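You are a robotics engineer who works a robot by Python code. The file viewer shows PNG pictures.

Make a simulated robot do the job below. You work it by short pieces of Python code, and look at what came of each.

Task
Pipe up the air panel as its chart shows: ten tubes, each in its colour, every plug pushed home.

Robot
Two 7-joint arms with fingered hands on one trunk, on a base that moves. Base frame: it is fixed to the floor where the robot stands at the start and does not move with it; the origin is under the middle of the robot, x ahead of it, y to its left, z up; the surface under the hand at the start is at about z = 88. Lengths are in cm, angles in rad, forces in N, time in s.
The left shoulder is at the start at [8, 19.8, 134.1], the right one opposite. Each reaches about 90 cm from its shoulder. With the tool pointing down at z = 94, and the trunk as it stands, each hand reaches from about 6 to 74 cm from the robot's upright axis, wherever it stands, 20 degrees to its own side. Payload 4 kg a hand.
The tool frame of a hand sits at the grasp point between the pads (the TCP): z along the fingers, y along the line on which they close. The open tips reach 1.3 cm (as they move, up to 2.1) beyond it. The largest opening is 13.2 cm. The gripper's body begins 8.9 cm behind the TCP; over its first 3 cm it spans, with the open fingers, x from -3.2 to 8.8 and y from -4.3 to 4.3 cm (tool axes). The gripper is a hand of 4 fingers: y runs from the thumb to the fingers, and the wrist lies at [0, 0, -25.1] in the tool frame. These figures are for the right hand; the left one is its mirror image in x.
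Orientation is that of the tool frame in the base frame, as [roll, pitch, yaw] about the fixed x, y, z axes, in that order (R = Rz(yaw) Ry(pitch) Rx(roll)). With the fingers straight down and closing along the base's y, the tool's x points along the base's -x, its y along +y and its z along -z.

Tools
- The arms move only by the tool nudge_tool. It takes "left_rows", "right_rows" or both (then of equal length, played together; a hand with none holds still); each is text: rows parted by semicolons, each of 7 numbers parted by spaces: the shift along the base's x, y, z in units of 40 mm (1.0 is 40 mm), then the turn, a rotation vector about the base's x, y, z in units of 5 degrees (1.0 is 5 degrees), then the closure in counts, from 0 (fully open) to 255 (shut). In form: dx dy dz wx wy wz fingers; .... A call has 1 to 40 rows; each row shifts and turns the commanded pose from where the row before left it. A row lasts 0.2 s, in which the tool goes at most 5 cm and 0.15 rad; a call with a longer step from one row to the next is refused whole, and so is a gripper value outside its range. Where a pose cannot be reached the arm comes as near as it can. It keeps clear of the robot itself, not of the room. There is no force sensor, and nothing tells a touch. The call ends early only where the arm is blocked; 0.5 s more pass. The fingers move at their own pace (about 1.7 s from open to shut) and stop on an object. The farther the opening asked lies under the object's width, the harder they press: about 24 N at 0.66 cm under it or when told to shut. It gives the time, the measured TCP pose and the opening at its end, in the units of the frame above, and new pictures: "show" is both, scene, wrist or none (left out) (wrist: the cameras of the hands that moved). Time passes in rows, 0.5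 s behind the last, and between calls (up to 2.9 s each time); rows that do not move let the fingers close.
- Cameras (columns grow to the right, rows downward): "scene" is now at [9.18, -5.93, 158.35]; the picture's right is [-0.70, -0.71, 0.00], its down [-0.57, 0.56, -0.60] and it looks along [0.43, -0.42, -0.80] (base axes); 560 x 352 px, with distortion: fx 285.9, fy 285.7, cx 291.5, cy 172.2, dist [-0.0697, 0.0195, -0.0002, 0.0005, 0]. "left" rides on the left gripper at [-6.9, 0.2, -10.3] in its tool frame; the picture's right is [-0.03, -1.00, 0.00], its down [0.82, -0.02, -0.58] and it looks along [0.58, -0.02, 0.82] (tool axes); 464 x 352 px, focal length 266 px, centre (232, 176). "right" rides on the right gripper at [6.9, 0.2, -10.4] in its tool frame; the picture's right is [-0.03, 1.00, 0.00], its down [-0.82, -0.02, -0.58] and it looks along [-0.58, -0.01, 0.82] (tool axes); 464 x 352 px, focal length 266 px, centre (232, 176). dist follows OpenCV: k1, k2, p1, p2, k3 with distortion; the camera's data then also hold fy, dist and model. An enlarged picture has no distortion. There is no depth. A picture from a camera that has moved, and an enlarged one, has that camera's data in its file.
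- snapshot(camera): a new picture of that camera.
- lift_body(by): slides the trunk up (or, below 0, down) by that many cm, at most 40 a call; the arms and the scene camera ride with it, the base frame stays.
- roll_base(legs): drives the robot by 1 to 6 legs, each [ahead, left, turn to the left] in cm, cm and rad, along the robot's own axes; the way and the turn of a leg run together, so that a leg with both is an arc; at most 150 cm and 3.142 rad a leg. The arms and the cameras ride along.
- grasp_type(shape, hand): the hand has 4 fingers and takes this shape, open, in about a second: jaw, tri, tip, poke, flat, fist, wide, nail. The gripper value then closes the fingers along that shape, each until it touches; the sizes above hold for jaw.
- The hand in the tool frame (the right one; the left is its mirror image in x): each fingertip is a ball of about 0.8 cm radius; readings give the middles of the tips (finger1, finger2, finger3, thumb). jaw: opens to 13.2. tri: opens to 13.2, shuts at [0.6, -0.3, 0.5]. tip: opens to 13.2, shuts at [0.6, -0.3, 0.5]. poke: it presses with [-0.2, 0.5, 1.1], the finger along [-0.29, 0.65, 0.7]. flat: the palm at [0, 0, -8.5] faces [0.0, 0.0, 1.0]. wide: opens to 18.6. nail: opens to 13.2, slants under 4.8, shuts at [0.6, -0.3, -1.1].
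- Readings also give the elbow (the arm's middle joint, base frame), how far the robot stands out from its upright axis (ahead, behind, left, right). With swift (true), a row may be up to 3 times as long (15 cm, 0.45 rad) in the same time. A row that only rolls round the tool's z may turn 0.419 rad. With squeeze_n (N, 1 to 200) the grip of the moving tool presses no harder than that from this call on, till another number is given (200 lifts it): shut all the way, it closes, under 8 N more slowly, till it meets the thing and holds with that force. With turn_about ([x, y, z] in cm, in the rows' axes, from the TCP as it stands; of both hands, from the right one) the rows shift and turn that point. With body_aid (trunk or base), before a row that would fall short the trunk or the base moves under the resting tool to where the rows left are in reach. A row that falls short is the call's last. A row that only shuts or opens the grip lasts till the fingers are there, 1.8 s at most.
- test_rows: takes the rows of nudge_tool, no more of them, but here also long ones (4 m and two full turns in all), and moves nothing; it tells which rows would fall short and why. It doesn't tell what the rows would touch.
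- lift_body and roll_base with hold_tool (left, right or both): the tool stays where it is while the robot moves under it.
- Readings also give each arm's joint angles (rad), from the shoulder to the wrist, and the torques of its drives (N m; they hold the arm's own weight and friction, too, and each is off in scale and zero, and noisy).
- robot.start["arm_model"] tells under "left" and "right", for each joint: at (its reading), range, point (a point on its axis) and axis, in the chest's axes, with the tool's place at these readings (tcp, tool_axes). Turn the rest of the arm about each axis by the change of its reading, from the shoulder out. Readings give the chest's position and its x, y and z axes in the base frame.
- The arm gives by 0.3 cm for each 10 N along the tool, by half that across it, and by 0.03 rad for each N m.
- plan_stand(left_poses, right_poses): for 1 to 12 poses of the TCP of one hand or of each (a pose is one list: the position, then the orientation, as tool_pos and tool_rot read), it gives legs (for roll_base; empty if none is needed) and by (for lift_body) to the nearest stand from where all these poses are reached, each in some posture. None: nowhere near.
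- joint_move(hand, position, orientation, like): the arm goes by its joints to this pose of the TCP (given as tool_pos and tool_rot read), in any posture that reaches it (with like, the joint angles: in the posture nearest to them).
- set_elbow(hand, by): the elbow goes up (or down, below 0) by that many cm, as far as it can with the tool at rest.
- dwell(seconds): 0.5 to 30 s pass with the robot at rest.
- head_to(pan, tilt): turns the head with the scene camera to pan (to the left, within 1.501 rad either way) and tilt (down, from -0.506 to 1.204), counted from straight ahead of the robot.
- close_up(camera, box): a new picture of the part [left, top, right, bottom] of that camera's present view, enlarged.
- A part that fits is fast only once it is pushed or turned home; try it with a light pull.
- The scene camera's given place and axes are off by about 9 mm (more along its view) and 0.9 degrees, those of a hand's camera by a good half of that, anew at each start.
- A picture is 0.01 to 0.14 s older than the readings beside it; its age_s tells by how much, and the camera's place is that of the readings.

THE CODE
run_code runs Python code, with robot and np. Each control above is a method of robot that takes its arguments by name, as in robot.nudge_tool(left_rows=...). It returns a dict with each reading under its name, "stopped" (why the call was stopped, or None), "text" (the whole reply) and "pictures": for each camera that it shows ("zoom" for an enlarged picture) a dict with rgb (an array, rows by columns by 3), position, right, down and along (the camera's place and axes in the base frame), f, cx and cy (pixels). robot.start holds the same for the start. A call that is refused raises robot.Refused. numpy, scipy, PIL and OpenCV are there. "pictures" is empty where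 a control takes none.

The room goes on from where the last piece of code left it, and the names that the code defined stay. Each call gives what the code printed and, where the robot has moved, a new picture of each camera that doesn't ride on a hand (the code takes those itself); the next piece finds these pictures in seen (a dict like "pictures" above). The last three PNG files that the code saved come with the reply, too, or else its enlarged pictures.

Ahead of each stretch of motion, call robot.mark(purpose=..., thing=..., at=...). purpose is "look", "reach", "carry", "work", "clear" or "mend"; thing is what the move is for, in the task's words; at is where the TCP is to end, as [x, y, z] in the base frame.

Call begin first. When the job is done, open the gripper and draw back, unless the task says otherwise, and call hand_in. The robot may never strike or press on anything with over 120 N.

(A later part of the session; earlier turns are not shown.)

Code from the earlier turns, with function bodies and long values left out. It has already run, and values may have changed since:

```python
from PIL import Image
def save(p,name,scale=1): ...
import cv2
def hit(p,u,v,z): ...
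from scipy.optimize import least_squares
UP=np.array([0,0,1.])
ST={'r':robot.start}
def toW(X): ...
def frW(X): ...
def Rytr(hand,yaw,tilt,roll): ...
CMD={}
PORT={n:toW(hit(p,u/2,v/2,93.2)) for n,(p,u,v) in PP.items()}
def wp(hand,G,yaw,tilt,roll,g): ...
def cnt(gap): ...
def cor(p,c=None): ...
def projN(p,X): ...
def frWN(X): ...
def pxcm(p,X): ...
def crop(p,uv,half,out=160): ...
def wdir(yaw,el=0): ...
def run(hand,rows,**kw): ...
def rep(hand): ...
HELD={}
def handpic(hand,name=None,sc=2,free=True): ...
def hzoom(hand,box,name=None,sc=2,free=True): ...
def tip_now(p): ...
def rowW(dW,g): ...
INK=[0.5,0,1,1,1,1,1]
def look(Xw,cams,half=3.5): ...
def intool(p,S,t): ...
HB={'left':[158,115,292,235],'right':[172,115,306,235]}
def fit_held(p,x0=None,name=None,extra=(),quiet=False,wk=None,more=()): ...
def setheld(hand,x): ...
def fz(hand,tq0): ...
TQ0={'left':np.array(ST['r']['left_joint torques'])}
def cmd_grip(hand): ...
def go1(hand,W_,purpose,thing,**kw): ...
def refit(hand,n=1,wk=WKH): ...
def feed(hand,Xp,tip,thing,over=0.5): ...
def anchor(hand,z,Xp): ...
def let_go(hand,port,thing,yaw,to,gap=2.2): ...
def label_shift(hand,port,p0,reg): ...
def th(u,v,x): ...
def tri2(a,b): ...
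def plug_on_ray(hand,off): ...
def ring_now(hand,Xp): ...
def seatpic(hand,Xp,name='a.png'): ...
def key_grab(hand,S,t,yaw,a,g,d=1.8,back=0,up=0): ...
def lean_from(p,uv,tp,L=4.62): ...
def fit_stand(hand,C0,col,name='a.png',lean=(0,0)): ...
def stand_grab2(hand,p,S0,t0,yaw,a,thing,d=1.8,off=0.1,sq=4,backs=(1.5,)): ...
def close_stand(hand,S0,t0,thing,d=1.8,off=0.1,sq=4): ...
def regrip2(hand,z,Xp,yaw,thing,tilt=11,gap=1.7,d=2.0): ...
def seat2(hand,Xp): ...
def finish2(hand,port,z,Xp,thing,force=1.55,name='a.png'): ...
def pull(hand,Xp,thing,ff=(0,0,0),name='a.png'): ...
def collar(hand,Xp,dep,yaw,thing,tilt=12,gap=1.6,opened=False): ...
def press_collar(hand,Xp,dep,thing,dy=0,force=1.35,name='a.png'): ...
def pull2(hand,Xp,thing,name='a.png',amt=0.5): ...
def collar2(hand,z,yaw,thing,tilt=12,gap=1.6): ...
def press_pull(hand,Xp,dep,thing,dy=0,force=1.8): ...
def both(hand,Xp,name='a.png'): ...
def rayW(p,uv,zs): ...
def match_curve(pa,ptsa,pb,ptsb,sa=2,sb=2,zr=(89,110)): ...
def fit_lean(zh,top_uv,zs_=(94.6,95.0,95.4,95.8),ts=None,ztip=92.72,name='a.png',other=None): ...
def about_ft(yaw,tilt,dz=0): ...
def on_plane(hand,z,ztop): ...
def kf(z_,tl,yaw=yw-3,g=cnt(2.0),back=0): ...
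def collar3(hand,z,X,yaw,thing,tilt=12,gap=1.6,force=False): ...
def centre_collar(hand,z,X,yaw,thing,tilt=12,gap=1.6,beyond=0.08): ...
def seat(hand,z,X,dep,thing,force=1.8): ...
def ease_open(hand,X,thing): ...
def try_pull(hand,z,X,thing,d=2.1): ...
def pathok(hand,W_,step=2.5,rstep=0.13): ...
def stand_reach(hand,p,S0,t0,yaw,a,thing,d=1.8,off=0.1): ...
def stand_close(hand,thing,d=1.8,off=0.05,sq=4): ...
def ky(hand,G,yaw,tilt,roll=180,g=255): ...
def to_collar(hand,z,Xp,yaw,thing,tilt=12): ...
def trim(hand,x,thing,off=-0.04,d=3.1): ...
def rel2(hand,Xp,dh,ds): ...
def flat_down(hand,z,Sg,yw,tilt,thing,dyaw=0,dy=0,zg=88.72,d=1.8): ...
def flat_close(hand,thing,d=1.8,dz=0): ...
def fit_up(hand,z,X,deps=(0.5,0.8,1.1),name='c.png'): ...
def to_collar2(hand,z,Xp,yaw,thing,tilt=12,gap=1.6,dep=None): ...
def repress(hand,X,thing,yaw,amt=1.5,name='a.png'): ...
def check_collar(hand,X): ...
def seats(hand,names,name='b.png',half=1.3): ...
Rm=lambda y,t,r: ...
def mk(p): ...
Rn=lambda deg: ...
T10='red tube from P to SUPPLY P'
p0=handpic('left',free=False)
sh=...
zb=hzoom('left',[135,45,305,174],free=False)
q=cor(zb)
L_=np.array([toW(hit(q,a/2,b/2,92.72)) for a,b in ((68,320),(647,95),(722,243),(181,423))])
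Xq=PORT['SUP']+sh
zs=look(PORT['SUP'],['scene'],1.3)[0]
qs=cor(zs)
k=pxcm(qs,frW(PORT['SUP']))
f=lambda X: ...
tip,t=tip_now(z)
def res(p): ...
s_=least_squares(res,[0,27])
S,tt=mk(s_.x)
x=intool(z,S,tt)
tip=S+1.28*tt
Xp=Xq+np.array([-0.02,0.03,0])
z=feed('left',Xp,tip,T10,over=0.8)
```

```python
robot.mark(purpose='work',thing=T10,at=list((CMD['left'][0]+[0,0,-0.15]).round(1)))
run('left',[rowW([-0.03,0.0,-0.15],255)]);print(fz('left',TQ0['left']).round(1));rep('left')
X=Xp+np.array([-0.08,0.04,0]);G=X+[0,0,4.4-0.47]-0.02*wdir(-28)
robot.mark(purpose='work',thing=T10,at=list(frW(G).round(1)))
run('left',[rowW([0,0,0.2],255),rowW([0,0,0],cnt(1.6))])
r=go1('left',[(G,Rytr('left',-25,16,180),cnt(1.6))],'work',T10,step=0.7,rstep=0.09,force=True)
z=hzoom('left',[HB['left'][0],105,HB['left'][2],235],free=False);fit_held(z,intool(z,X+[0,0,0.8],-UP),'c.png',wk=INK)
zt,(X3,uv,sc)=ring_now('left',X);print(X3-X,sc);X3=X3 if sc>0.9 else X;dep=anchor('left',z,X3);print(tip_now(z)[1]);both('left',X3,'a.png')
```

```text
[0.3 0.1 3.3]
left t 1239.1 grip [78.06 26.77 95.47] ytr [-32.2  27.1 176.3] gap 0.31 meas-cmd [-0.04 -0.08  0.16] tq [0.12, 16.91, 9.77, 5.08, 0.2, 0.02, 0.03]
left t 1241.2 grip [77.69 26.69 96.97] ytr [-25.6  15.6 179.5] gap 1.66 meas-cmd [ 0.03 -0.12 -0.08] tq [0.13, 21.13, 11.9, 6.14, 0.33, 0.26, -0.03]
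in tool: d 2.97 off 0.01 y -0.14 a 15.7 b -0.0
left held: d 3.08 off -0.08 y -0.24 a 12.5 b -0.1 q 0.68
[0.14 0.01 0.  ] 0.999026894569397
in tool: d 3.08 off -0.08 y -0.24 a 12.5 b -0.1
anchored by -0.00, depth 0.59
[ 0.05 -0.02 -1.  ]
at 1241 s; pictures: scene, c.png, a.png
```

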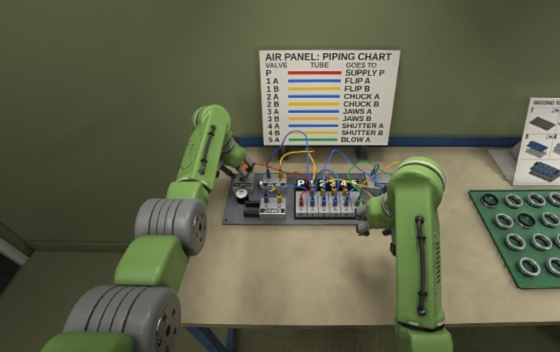

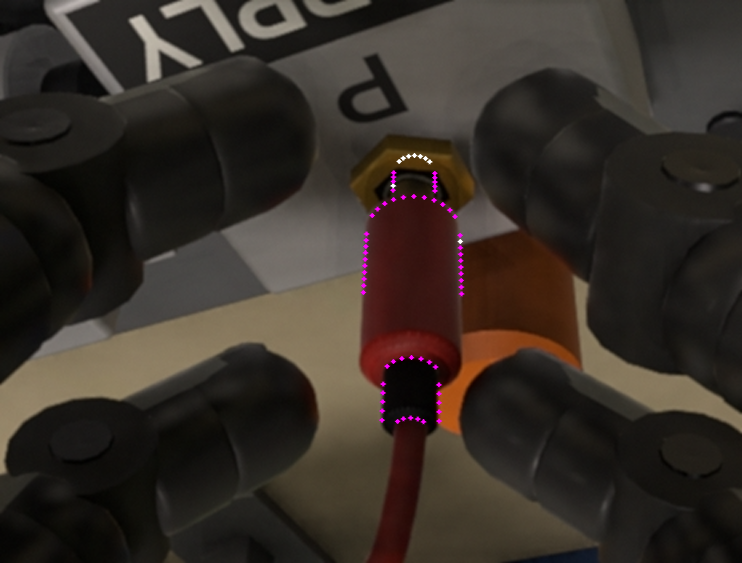

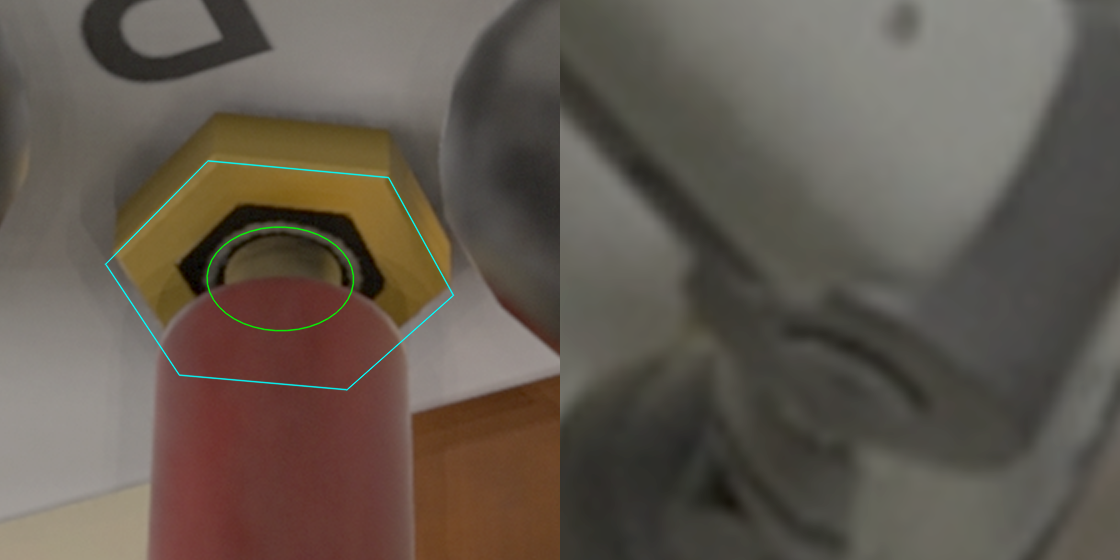

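```python
FFU=0.22
x=HELD['left']['x'].copy()
trim('left',x,T10,off=0.0,d=3.12)
ok=press_pull('left',X3,dep,T10,dy=0);print(ok)
```

```text
pressed: grip [77.8  26.8  95.89] lag [ 0.38 -0.19  1.44] F [ 4.1 -0.6 17.2] tips [[1.79, 0.84, 0.51], [1.79, -0.66, 0.49]]
drop 1.00 (wanted 0.69)
pull: grip [77.79 27.03 96.15] rise 0.26 lag [ 0.16  0.04 -0.19] F [ 1.5 -0.6 -2.4]
True
at 1245 s; pictures: scene, b.png, a.png
```

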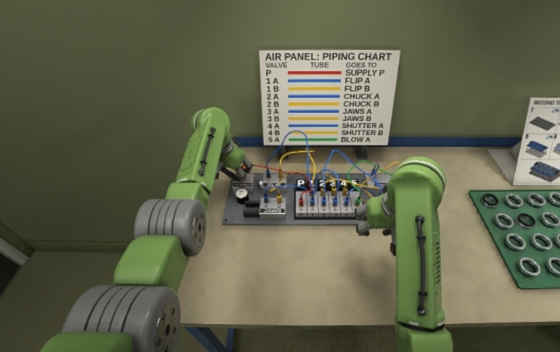

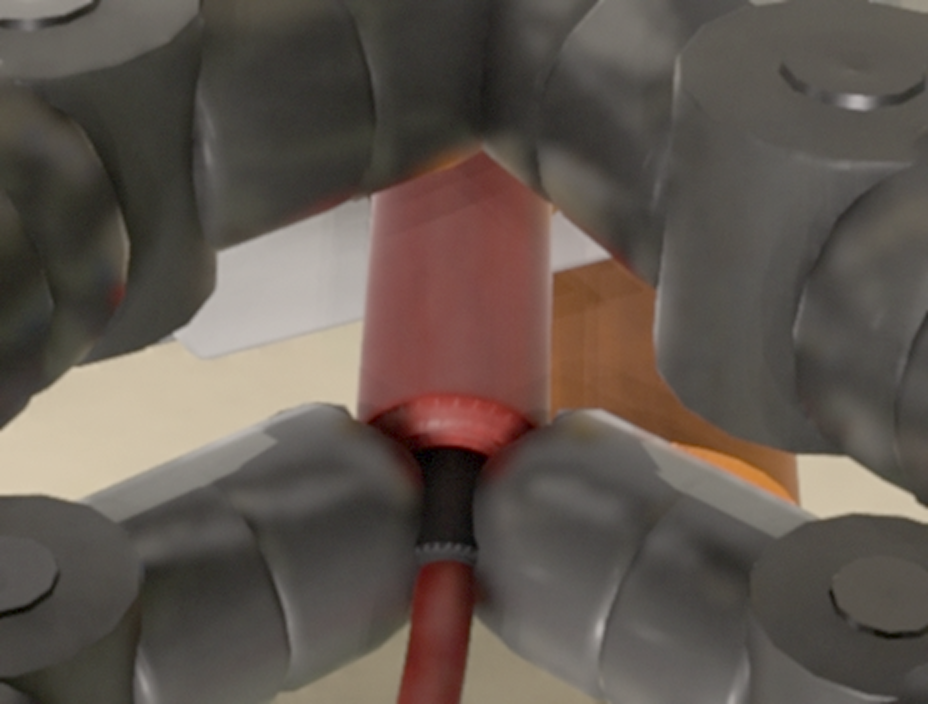

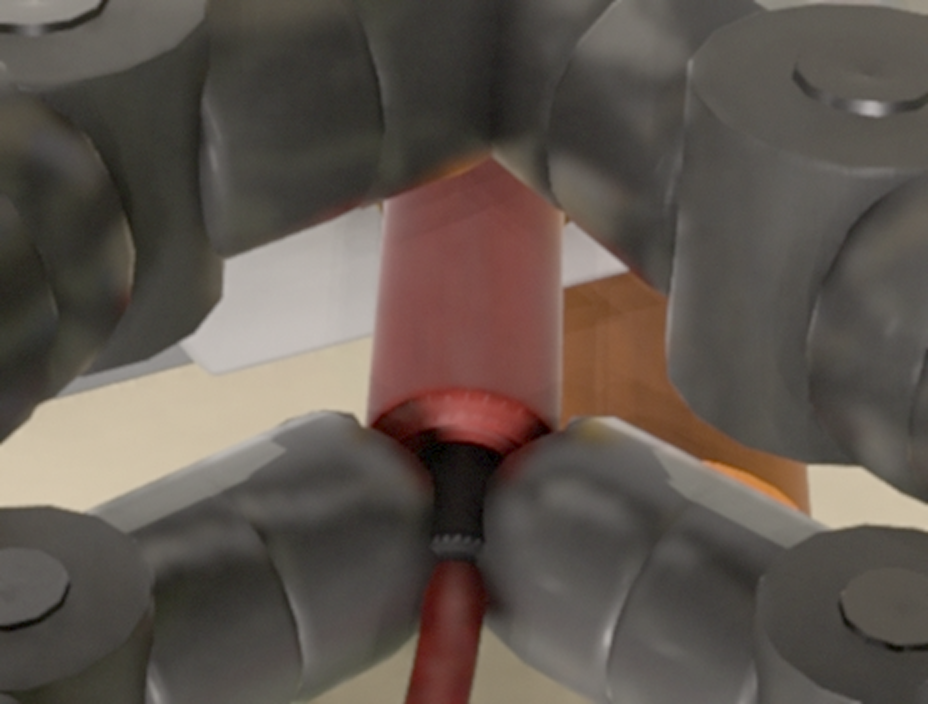

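```python
WLr=let_go('left','SUP',T10,-25,np.array([55,35,106.]),gap=1.9);seatpic('left',X3,'a.png')
```

```text
-0.6312658857328843 196.16998420401137
at 1246 s; pictures: scene, a.png
```

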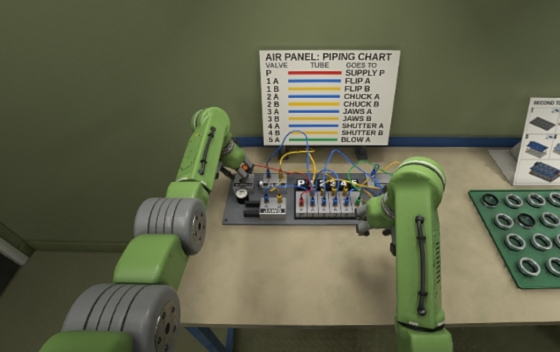

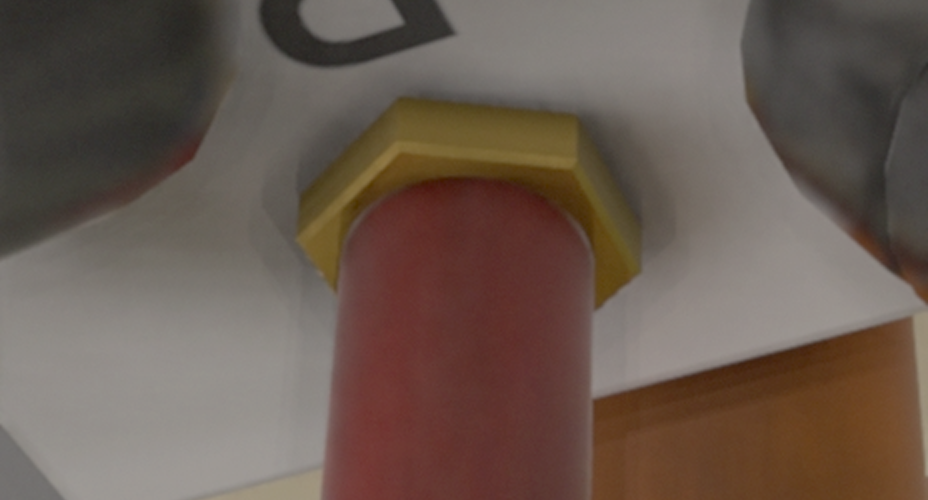

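```python
g=cmd_grip('left')
WL=[wp('left',g-1.4*wdir(-25)+[0,0,1.2],-25,16,180,cnt(1.9)),wp('left',g-6*wdir(-22)+[0,0,5],-25,18,180,cnt(1.9)),wp('left',[62,33,106],-22,22,180,cnt(5)),wp('left',[50,36,106],-20,28,180,0)]
print(pathok('left',WL))
r=go1('left',WL,'clear',T10,step=2.6)
print(list(PORT))
seats('right',['P','1A','2A','3A','4A','5A','1B','2B','3B','4B','CA','CB','SA','SB','BL'],'a.png')
seats('left',['SUP','FA','FB','JA','JB','P'],'b.png')
```

```text
(False, 15, 'Dmax 62 outmin 7.0 bend 109')
left t 1249.8 grip [ 49.72  35.89 106.04] ytr [-19.9  28.  180.2] gap 13.18 meas-cmd [-0.28 -0.1   0.04] tq [-0.31, 5.74, 10.36, 5.07, 0.43, 0.42, -0.01]
['SUP', 'FA', 'FB', 'JA', 'JB', 'P', '1A', '2A', '3A', '4A', '5A', '1B', '2B', '3B', '4B', 'SA', 'SB', 'CA', 'CB', 'BL']
at 1250 s; pictures: scene, a.png, b.png
```

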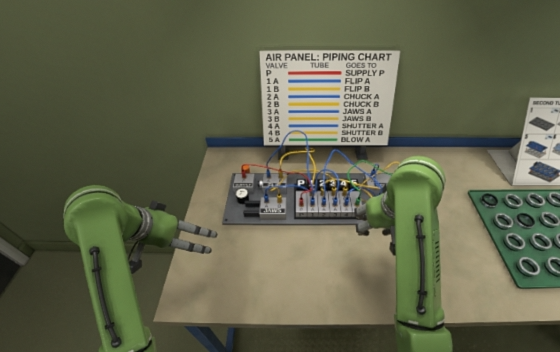

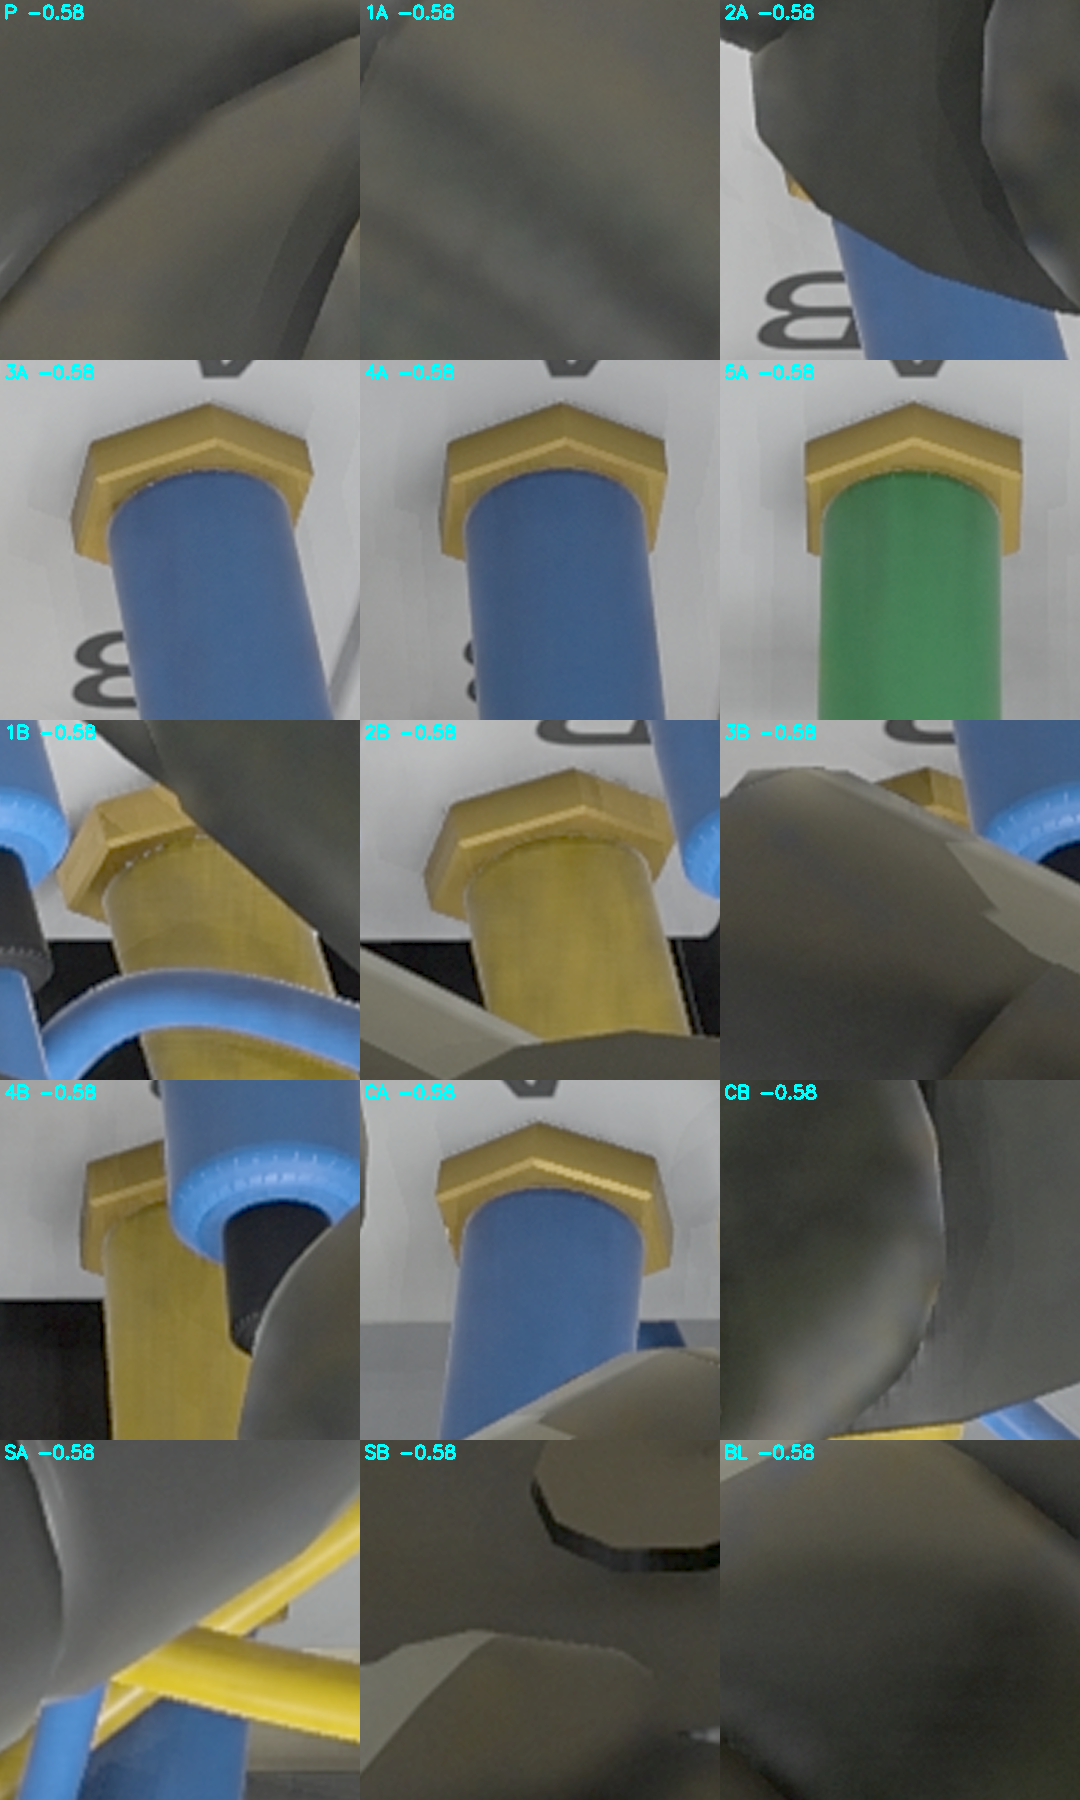

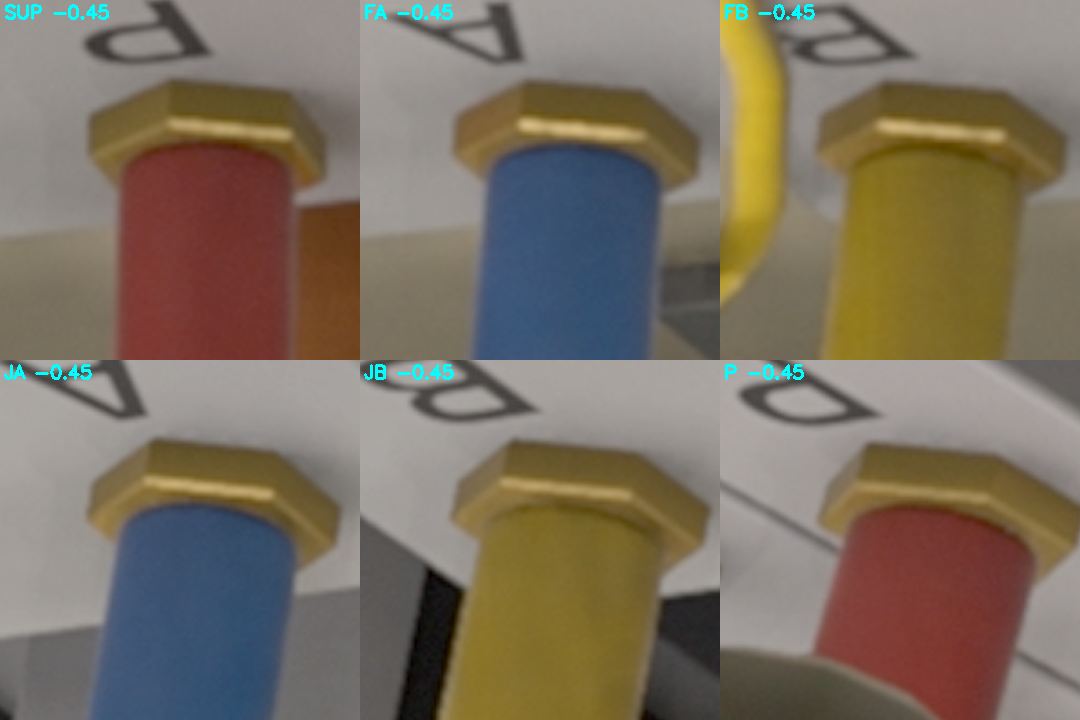

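```python
print(PORT['SA'],PORT['SB'],PORT['CB'],PORT['BL'])
WR=[wp('right',[50,-27,108],8,26,180,0)]
print(pathok('right',WR))
r=go1('right',WR,'clear',T10,step=2.4)
seats('right',['SA','SB','CA','CB','BL','4B','3B','2A','1A'],'a.png')
zs=look(np.array([72,-20,95]),['scene'],11)[0];save(zs,'b.png',2)
zs=look(np.array([72,10,96]),['scene'],14)[0];save(zs,'c.png',2)
```

```text
[ 77.11 -15.71  93.13] [ 77.03 -23.86  93.13] [ 66.68 -19.72  93.13] [ 66.6  -28.52  93.13]
(False, 10, 'Dmax 36 outmin 9.8 bend 112')
right t 1252.2 grip [ 50.08 -27.15 108.15] ytr [  7.7  26.  180.1] gap 13.07 meas-cmd [ 0.08 -0.15  0.15] tq [0.03, 9.55, 11.48, 5.14, 0.16, 0.39, -0.06]
at 1252 s; pictures: scene, a.png, b.png, c.png
```

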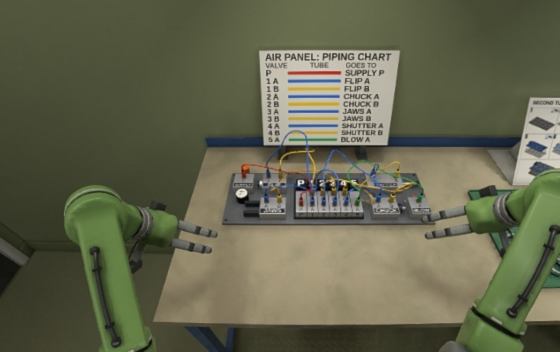

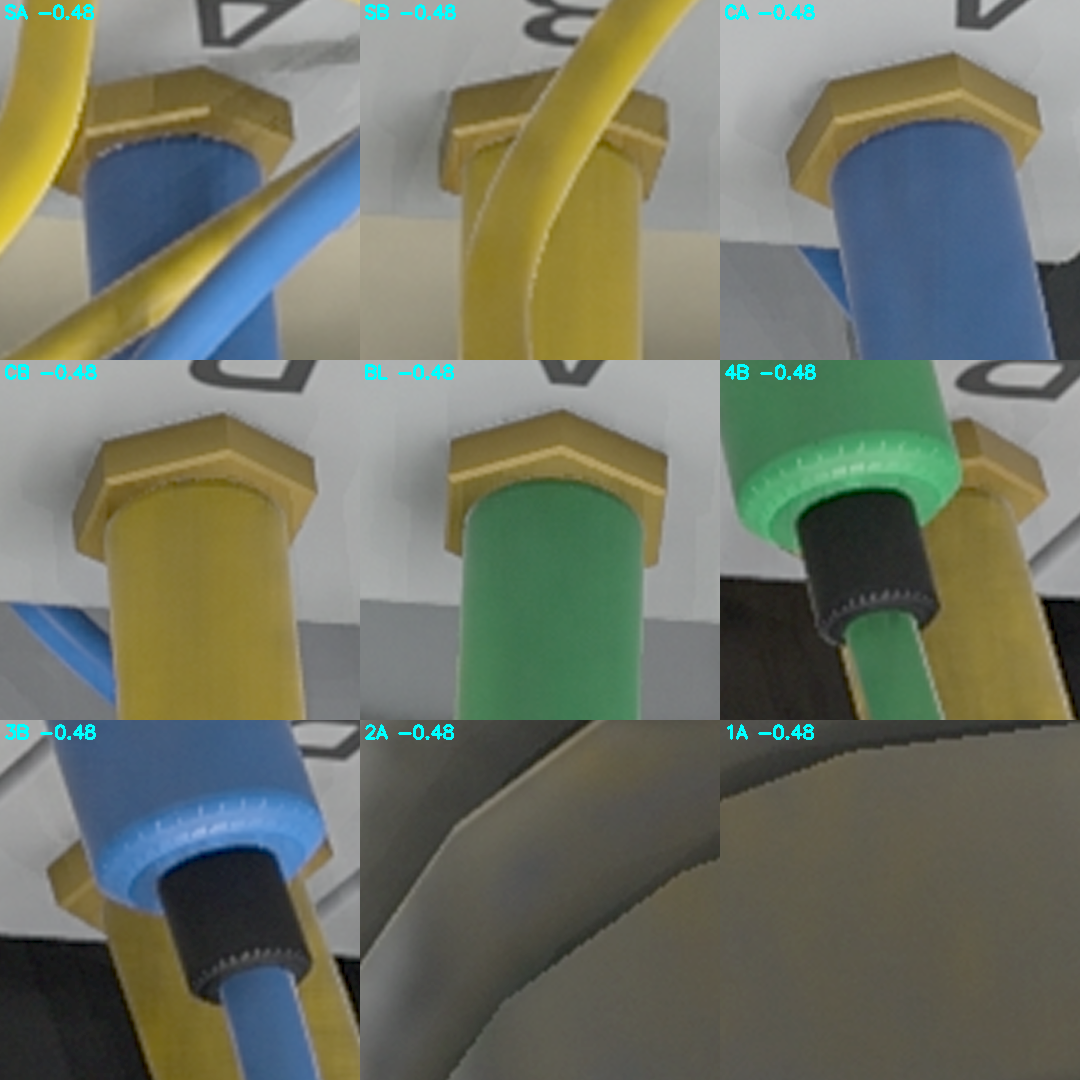

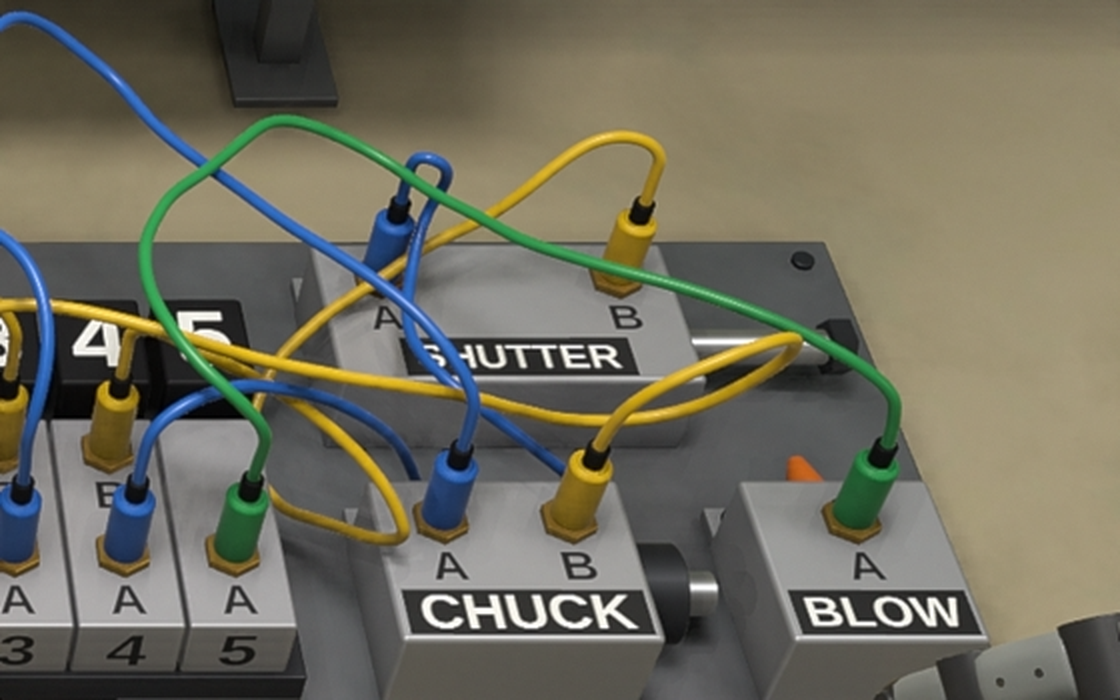

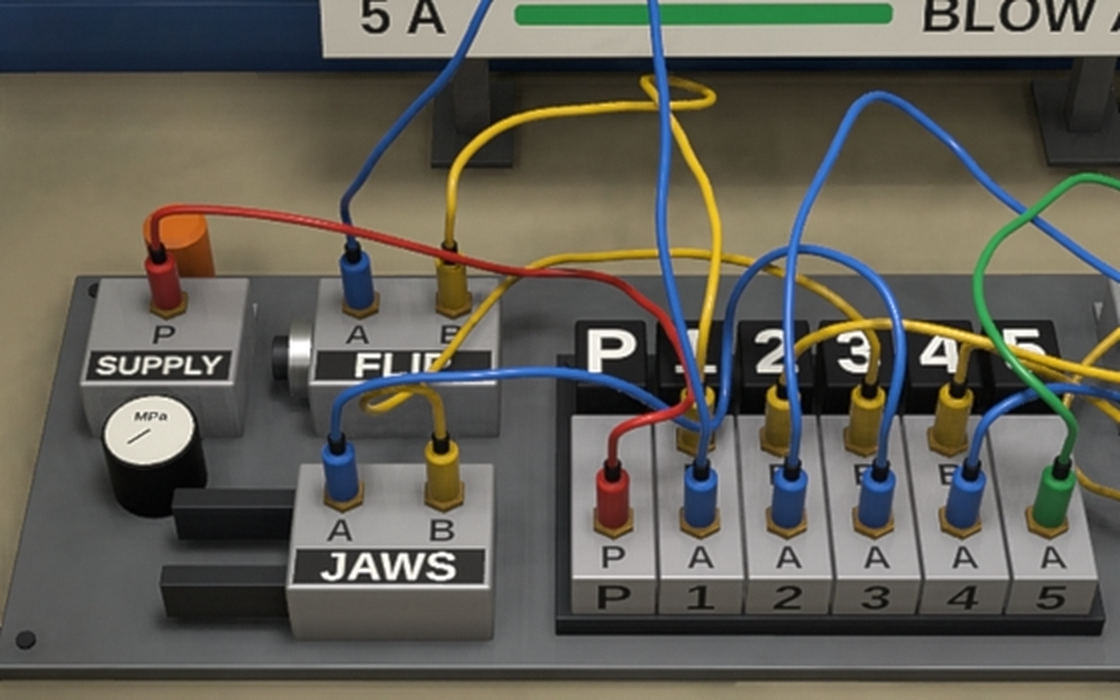

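```python
seats('left',['1A','2A','3B'],'a.png')
ims=[]
for n in ['1A','2A','3B','2B','4B','SB']:
    X=PORT[n];zt=look(X+[0,0,1.2],['scene'],2.2)[0];q=cor(zt);c=projN(q,frW(X+[0,0,1.2]))[0];k=pxcm(q,frW(X));im,_=crop(zt,c,2.2*k,360);im=np.clip(255*(im/255.)**0.8,0,255).astype(np.uint8);cv2.putText(im,n,(4,18),0,0.6,(0,255,255),2);ims.append(im)
Image.fromarray(np.vstack([np.asarray(Image.open('a.png'))[:,:,:3],np.hstack(ims[:3]),np.hstack(ims[3:])])).save('a.png')
p=robot.snapshot(camera='scene')['pictures']['scene'];s0=robot.start['pictures']['scene'] if 'scene' in robot.start.get('pictures',{}) else None
Image.fromarray(np.vstack([cv2.resize(np.asarray(x['rgb']),None,fx=2,fy=2,interpolation=cv2.INTER_CUBIC) for x in (s0,p) if x is not None])).save('b.png')
```

```text
at 1252 s; pictures: a.png, b.png
```

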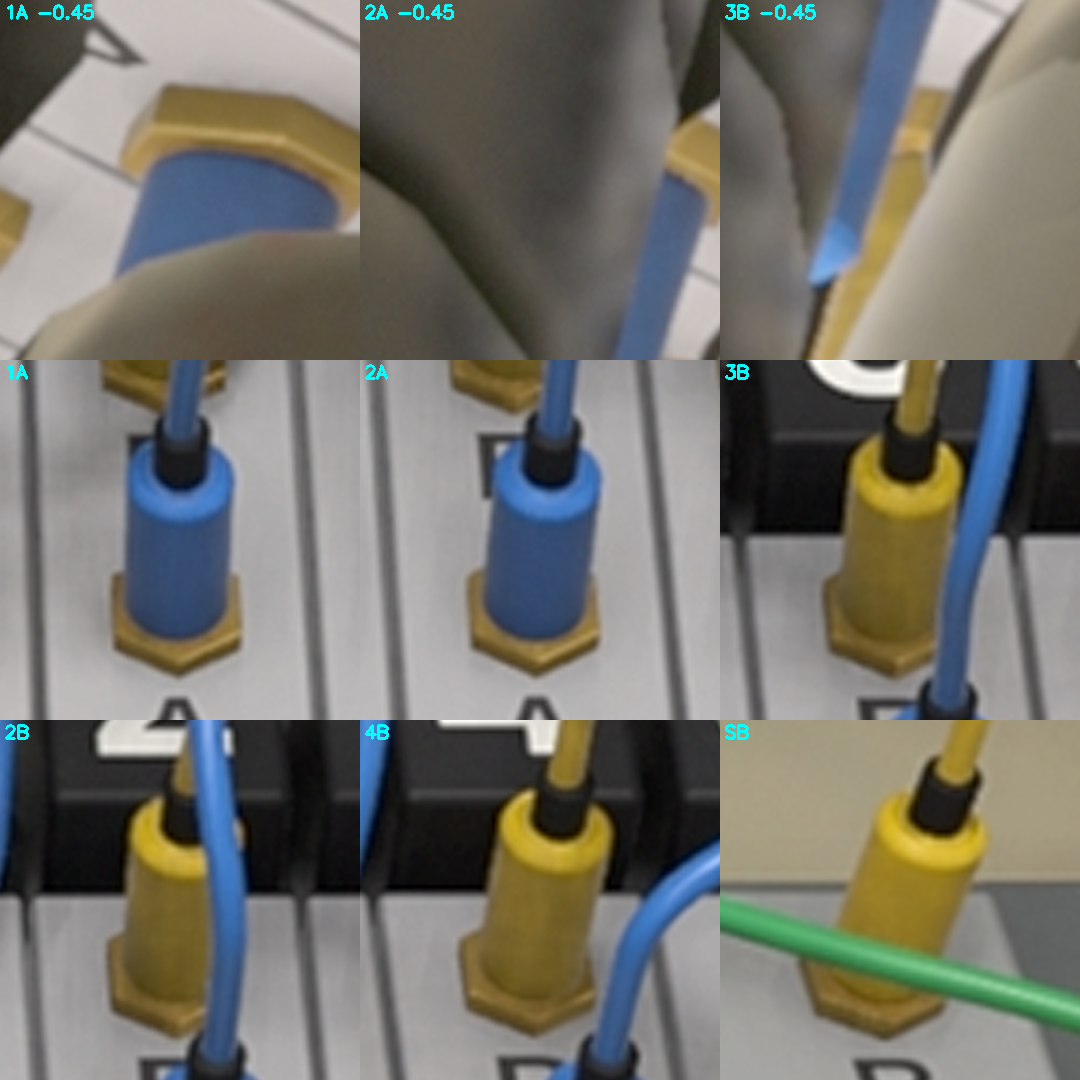

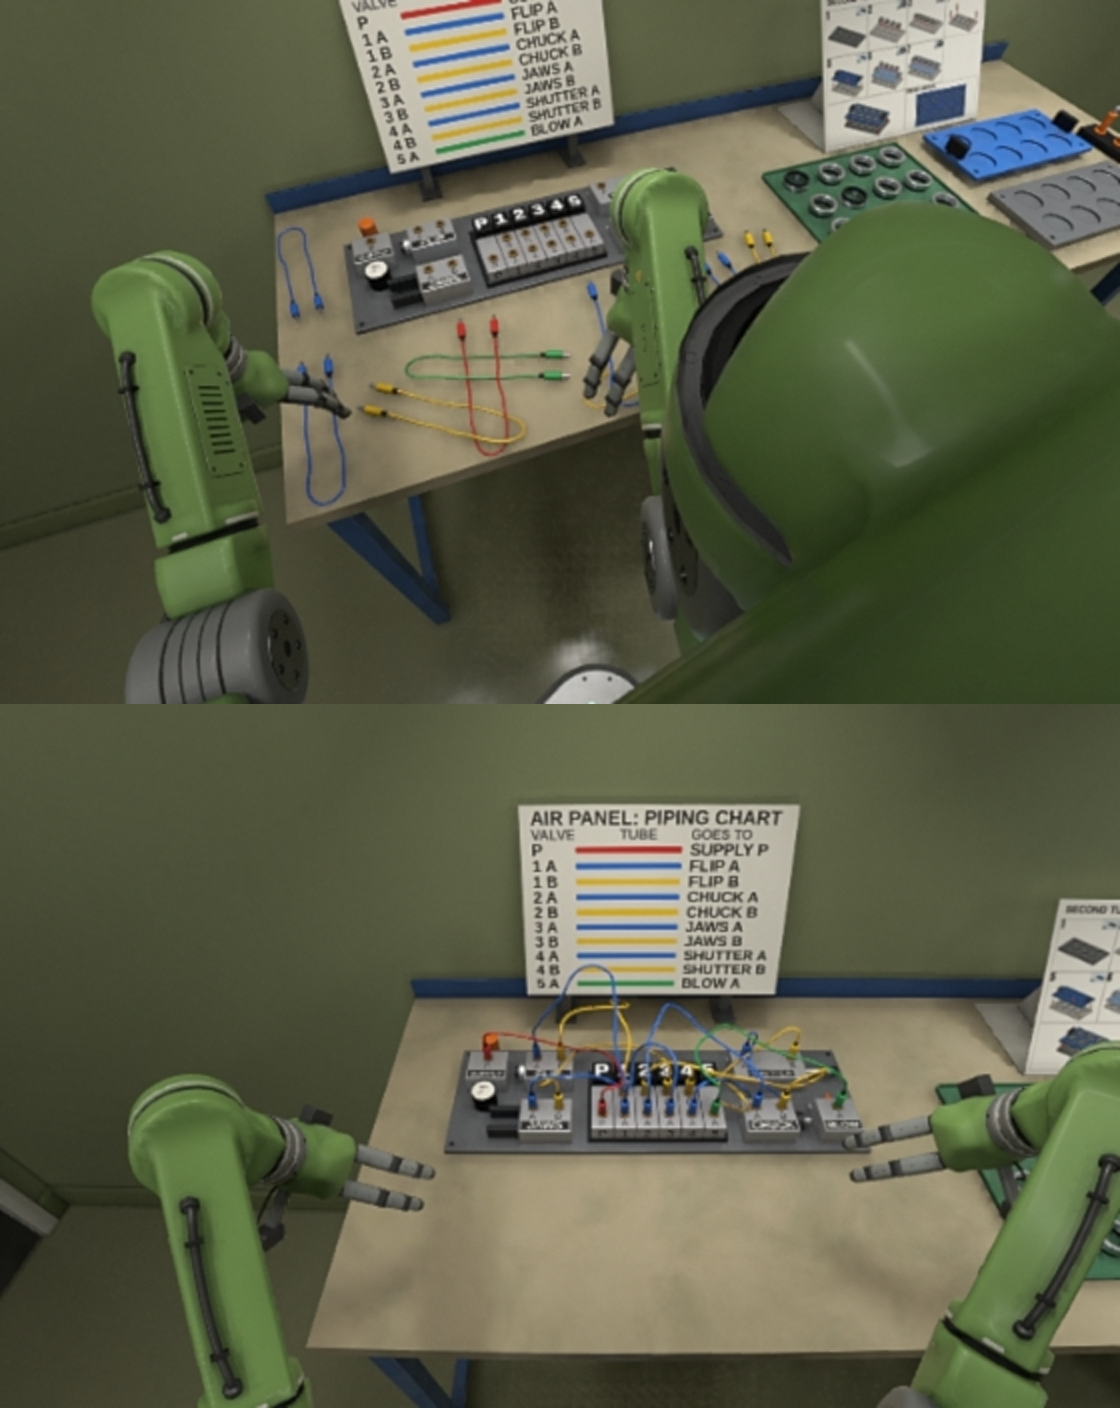

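Request:
hand_in()

```text
Handed in.
```

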